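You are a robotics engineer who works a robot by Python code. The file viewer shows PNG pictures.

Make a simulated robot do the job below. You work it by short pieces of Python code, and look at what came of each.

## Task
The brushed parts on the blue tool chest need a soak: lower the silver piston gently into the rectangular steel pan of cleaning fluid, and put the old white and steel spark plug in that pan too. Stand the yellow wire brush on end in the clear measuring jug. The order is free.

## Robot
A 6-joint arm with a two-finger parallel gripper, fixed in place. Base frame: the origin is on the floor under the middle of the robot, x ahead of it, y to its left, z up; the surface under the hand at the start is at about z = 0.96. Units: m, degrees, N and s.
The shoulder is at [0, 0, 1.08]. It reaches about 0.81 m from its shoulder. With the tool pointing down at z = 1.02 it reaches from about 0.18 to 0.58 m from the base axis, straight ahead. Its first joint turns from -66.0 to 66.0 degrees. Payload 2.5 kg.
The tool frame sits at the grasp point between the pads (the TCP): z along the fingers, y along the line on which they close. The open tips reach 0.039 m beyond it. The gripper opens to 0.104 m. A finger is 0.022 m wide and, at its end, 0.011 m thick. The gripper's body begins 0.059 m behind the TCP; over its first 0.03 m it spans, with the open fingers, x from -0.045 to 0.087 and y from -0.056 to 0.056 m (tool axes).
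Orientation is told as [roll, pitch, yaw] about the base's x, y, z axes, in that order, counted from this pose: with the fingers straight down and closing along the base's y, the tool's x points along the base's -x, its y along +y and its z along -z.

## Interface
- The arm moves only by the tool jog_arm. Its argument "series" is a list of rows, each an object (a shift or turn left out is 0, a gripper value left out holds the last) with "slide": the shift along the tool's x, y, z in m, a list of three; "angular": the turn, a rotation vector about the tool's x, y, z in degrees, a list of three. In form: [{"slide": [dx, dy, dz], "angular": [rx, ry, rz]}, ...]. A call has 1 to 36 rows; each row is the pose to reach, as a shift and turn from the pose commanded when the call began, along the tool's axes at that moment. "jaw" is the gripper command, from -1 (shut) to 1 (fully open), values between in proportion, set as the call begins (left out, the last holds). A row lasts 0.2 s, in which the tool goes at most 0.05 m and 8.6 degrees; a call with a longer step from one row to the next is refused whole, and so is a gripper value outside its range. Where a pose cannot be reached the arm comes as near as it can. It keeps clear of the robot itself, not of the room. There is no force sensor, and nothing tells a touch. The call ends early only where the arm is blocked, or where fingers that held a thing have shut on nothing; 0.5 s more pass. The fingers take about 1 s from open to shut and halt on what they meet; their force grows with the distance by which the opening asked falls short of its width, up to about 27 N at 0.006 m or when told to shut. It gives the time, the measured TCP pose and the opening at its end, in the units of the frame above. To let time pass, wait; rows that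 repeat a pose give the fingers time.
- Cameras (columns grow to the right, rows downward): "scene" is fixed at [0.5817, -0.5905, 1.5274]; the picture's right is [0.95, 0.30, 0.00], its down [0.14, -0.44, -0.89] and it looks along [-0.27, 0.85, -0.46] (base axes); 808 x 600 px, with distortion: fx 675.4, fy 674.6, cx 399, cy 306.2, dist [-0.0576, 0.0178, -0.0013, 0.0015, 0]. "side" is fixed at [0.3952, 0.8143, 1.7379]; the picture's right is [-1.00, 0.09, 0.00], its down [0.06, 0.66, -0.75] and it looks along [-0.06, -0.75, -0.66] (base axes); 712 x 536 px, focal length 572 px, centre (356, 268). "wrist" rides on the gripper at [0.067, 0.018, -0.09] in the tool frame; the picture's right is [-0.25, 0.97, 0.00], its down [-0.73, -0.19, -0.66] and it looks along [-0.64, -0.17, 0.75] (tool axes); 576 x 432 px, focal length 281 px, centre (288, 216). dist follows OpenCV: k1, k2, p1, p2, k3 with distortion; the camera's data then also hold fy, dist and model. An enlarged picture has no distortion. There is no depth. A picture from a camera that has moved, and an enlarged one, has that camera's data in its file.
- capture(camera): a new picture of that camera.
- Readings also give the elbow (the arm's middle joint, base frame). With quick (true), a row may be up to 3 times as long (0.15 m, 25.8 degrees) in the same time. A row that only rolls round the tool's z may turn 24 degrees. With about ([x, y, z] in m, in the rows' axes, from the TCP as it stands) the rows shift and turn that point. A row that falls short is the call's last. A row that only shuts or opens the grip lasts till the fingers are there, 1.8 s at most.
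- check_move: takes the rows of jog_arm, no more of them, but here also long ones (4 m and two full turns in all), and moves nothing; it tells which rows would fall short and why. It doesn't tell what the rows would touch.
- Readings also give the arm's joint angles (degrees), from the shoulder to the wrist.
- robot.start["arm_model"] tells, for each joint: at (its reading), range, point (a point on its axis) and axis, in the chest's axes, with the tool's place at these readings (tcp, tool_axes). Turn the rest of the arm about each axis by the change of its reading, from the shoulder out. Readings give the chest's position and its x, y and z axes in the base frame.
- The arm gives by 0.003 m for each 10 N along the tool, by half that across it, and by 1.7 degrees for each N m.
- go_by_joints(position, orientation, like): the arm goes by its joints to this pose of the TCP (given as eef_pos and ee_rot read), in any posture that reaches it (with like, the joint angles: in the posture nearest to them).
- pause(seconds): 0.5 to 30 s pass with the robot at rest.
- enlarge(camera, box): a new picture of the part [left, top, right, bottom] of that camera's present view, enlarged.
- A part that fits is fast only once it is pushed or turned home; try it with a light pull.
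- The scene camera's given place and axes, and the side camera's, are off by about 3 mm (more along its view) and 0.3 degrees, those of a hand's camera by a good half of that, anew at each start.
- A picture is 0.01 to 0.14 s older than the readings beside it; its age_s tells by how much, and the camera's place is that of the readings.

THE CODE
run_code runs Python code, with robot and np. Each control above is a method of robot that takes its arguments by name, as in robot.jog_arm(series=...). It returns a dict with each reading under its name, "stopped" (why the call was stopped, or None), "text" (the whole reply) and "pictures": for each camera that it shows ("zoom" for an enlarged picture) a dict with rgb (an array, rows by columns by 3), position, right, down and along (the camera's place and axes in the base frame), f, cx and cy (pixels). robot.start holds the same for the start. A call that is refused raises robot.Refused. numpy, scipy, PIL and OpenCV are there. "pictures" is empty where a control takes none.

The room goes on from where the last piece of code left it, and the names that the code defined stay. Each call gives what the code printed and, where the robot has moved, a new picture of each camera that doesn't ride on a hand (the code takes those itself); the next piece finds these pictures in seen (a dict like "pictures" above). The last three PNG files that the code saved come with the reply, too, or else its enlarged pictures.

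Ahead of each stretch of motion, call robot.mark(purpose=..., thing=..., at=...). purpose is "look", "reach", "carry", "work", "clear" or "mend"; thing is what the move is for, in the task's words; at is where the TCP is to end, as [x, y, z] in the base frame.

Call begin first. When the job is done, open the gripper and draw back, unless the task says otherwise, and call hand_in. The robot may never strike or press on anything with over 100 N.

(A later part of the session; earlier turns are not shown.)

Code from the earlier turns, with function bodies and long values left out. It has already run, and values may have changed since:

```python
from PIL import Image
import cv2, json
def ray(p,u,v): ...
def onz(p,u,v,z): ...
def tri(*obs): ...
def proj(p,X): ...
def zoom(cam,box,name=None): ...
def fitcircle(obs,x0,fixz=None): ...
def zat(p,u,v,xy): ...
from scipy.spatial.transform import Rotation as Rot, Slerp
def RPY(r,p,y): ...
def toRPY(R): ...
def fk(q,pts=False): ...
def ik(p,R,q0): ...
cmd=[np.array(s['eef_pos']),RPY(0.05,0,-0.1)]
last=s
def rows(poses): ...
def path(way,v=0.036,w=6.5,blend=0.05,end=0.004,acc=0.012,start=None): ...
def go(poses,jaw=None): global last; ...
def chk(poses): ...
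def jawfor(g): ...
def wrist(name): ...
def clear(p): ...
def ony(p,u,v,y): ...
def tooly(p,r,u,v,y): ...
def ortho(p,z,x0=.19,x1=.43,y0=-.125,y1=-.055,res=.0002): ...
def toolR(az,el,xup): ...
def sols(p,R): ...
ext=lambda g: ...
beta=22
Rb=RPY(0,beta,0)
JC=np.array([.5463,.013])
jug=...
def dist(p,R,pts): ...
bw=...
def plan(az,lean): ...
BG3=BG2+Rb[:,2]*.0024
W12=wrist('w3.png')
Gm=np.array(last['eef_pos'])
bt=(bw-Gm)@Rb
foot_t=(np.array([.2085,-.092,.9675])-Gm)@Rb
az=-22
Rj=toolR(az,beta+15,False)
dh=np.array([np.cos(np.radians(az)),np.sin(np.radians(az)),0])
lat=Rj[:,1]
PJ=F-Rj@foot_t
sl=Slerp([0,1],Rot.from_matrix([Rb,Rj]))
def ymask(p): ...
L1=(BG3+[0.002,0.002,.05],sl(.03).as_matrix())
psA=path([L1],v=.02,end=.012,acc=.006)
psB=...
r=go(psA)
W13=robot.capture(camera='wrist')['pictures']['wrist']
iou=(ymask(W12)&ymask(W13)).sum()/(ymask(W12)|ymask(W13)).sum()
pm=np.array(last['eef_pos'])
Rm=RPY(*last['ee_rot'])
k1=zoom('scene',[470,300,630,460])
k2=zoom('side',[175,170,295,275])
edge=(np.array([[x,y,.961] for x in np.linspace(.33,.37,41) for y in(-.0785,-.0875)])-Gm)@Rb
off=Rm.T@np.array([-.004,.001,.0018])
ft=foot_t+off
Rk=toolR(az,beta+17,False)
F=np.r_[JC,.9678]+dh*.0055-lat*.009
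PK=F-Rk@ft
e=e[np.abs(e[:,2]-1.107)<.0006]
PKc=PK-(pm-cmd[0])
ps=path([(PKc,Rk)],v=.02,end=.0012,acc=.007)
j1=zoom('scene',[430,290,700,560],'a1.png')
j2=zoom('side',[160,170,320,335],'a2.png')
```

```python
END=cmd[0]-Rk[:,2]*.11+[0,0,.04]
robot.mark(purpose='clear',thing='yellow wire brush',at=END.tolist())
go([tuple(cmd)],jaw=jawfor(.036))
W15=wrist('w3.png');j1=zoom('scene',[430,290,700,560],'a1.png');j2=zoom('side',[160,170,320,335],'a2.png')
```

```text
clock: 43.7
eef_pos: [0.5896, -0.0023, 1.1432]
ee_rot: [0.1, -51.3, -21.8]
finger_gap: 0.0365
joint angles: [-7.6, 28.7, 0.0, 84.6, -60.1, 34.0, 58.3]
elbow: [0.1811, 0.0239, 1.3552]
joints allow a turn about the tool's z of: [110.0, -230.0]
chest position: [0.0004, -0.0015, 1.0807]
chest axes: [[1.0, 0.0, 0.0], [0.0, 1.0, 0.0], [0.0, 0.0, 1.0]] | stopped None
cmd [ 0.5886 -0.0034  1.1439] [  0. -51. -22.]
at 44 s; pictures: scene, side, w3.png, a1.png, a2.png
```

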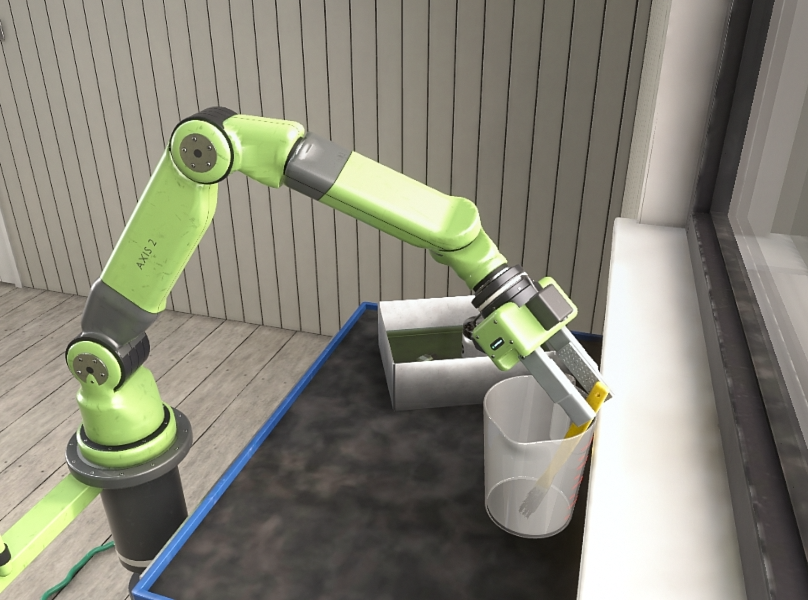

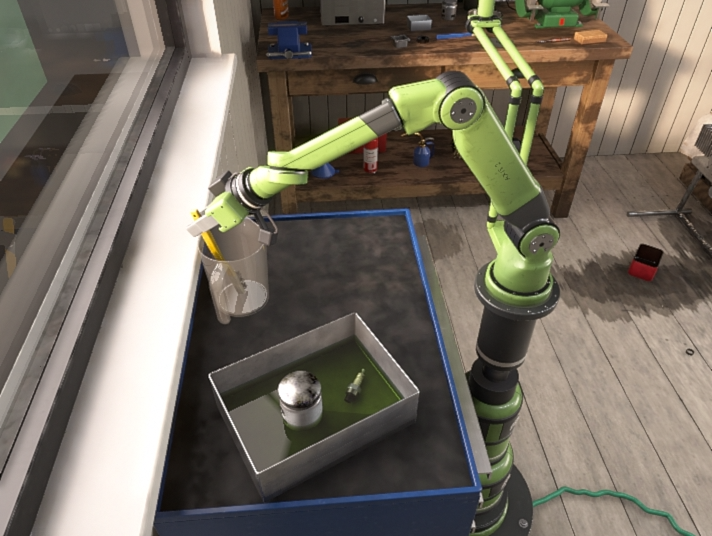

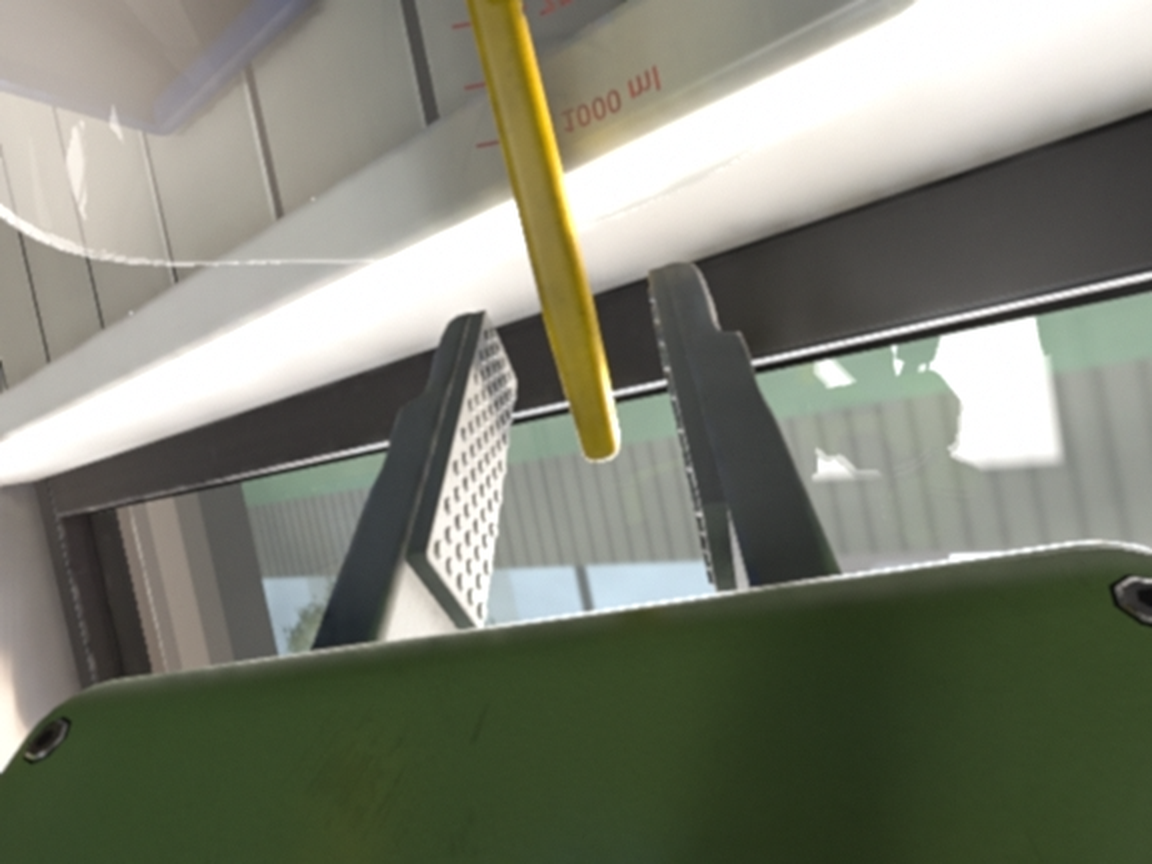

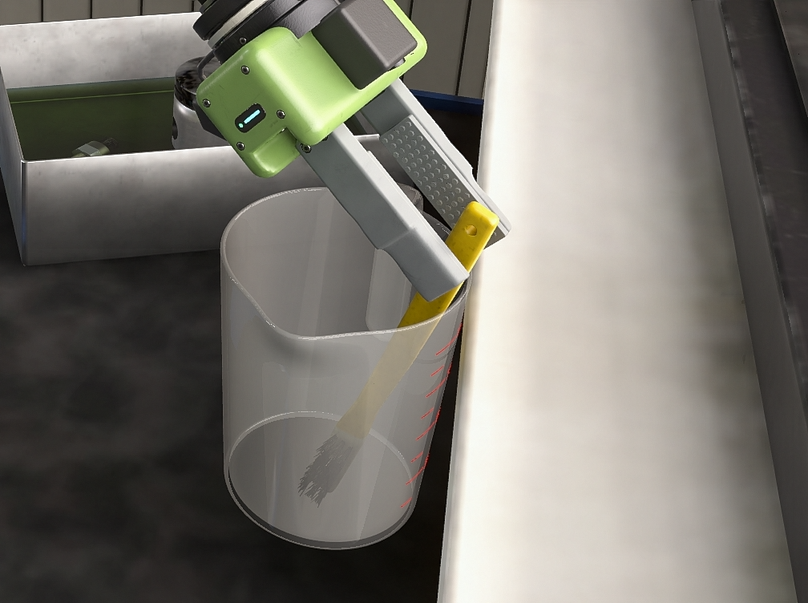

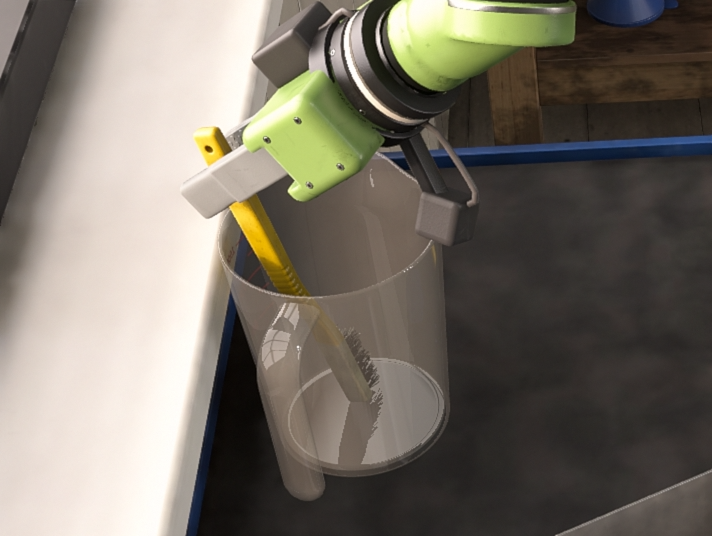

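```python
Re=toolR(az,50,False)
ps=path([(END,Re)],v=.028,acc=.01);print(min(dist(p,R,jug) for p,R in ps));chk(ps)
robot.mark(purpose='clear',thing='yellow wire brush',at=END.tolist())
go(ps,jaw=1)
f1=zoom('scene',[430,290,700,560],'a1.png');f2=zoom('side',[160,170,320,335],'a2.png');f3=zoom('side',[195,300,435,510],'a3.png')
h=tri((f1,472,230),(f2,208,148))[0];b=onz(f2,360,401,.967);print('tilt',np.degrees(np.arccos((h-b)[2]/np.linalg.norm(h-b))),h,b)
```

```text
0.01996091925606688
9 every row is in reach
clock: 45.9
eef_pos: [0.509, 0.0285, 1.2538]
ee_rot: [-0.1, -40.1, -21.5]
finger_gap: 0.1039
joint angles: [-11.6, 16.9, 0.0, 73.6, -43.1, 66.9, 22.4]
elbow: [0.1228, 0.0223, 1.3884]
joints allow a turn about the tool's z of: [150.0, -190.0]
chest position: [0.0004, -0.0015, 1.0807]
chest axes: [[1.0, 0.0, 0.0], [0.0, 1.0, 0.0], [0.0, 0.0, 1.0]] | stopped None
cmd [0.5093 0.0286 1.2531] [  0. -40. -22.]
tilt 17.402669244112086 [ 0.6036 -0.009   1.1474] [0.5484 0.0035 0.967 ]
at 46 s; pictures: scene, side, a1.png, a2.png, a3.png
```

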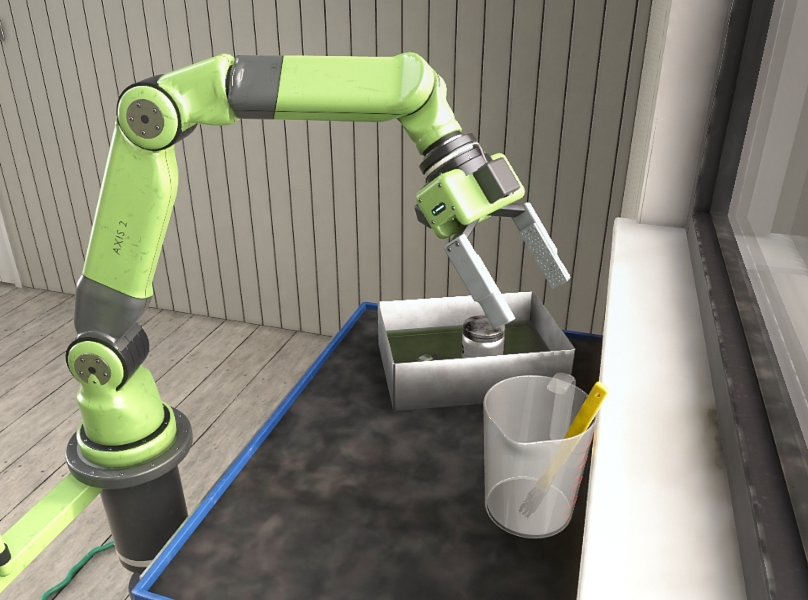

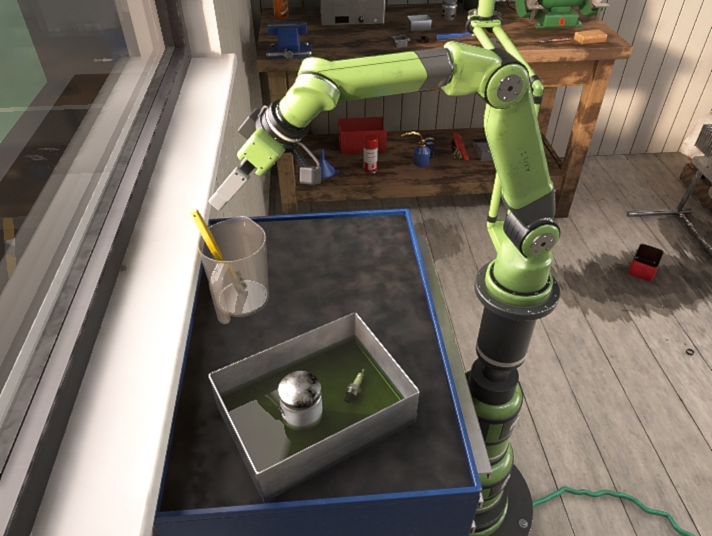

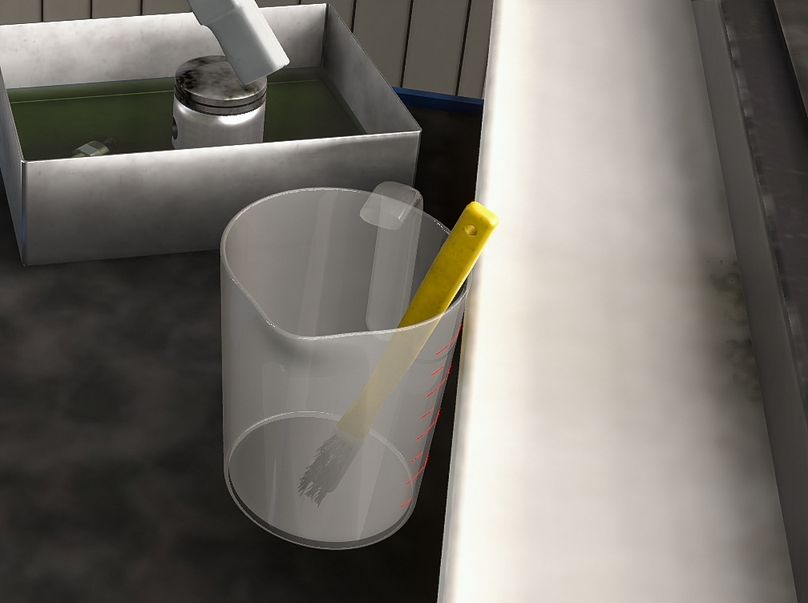

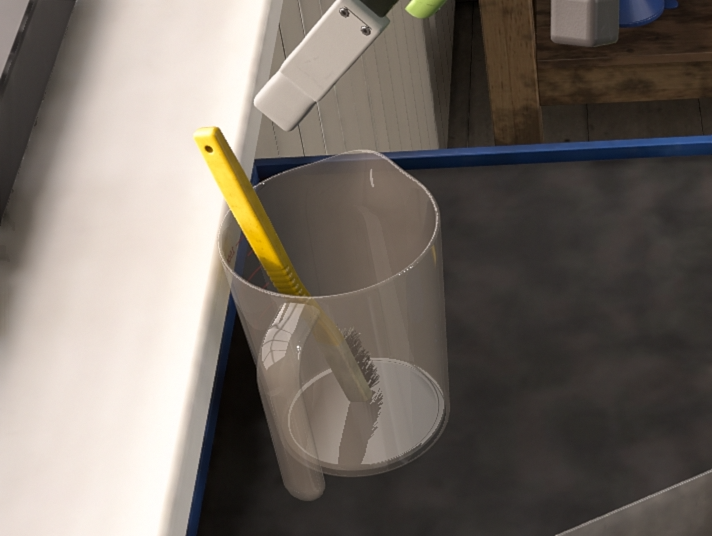

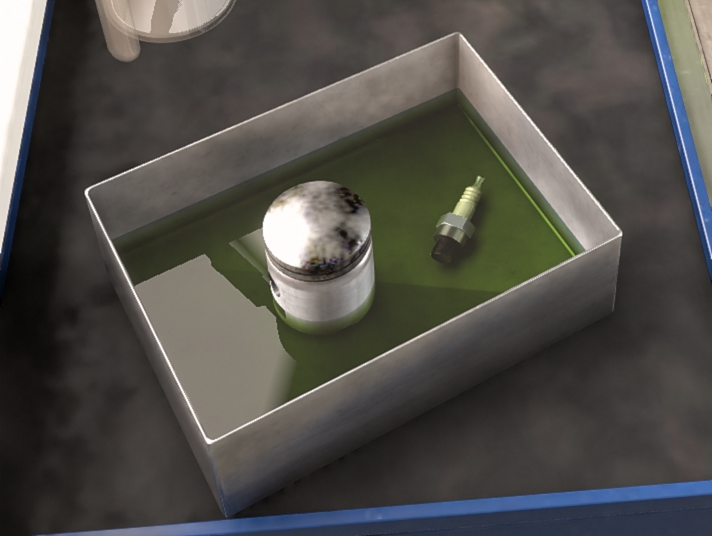

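Request:
hand_in()

```text
Handed in.
```

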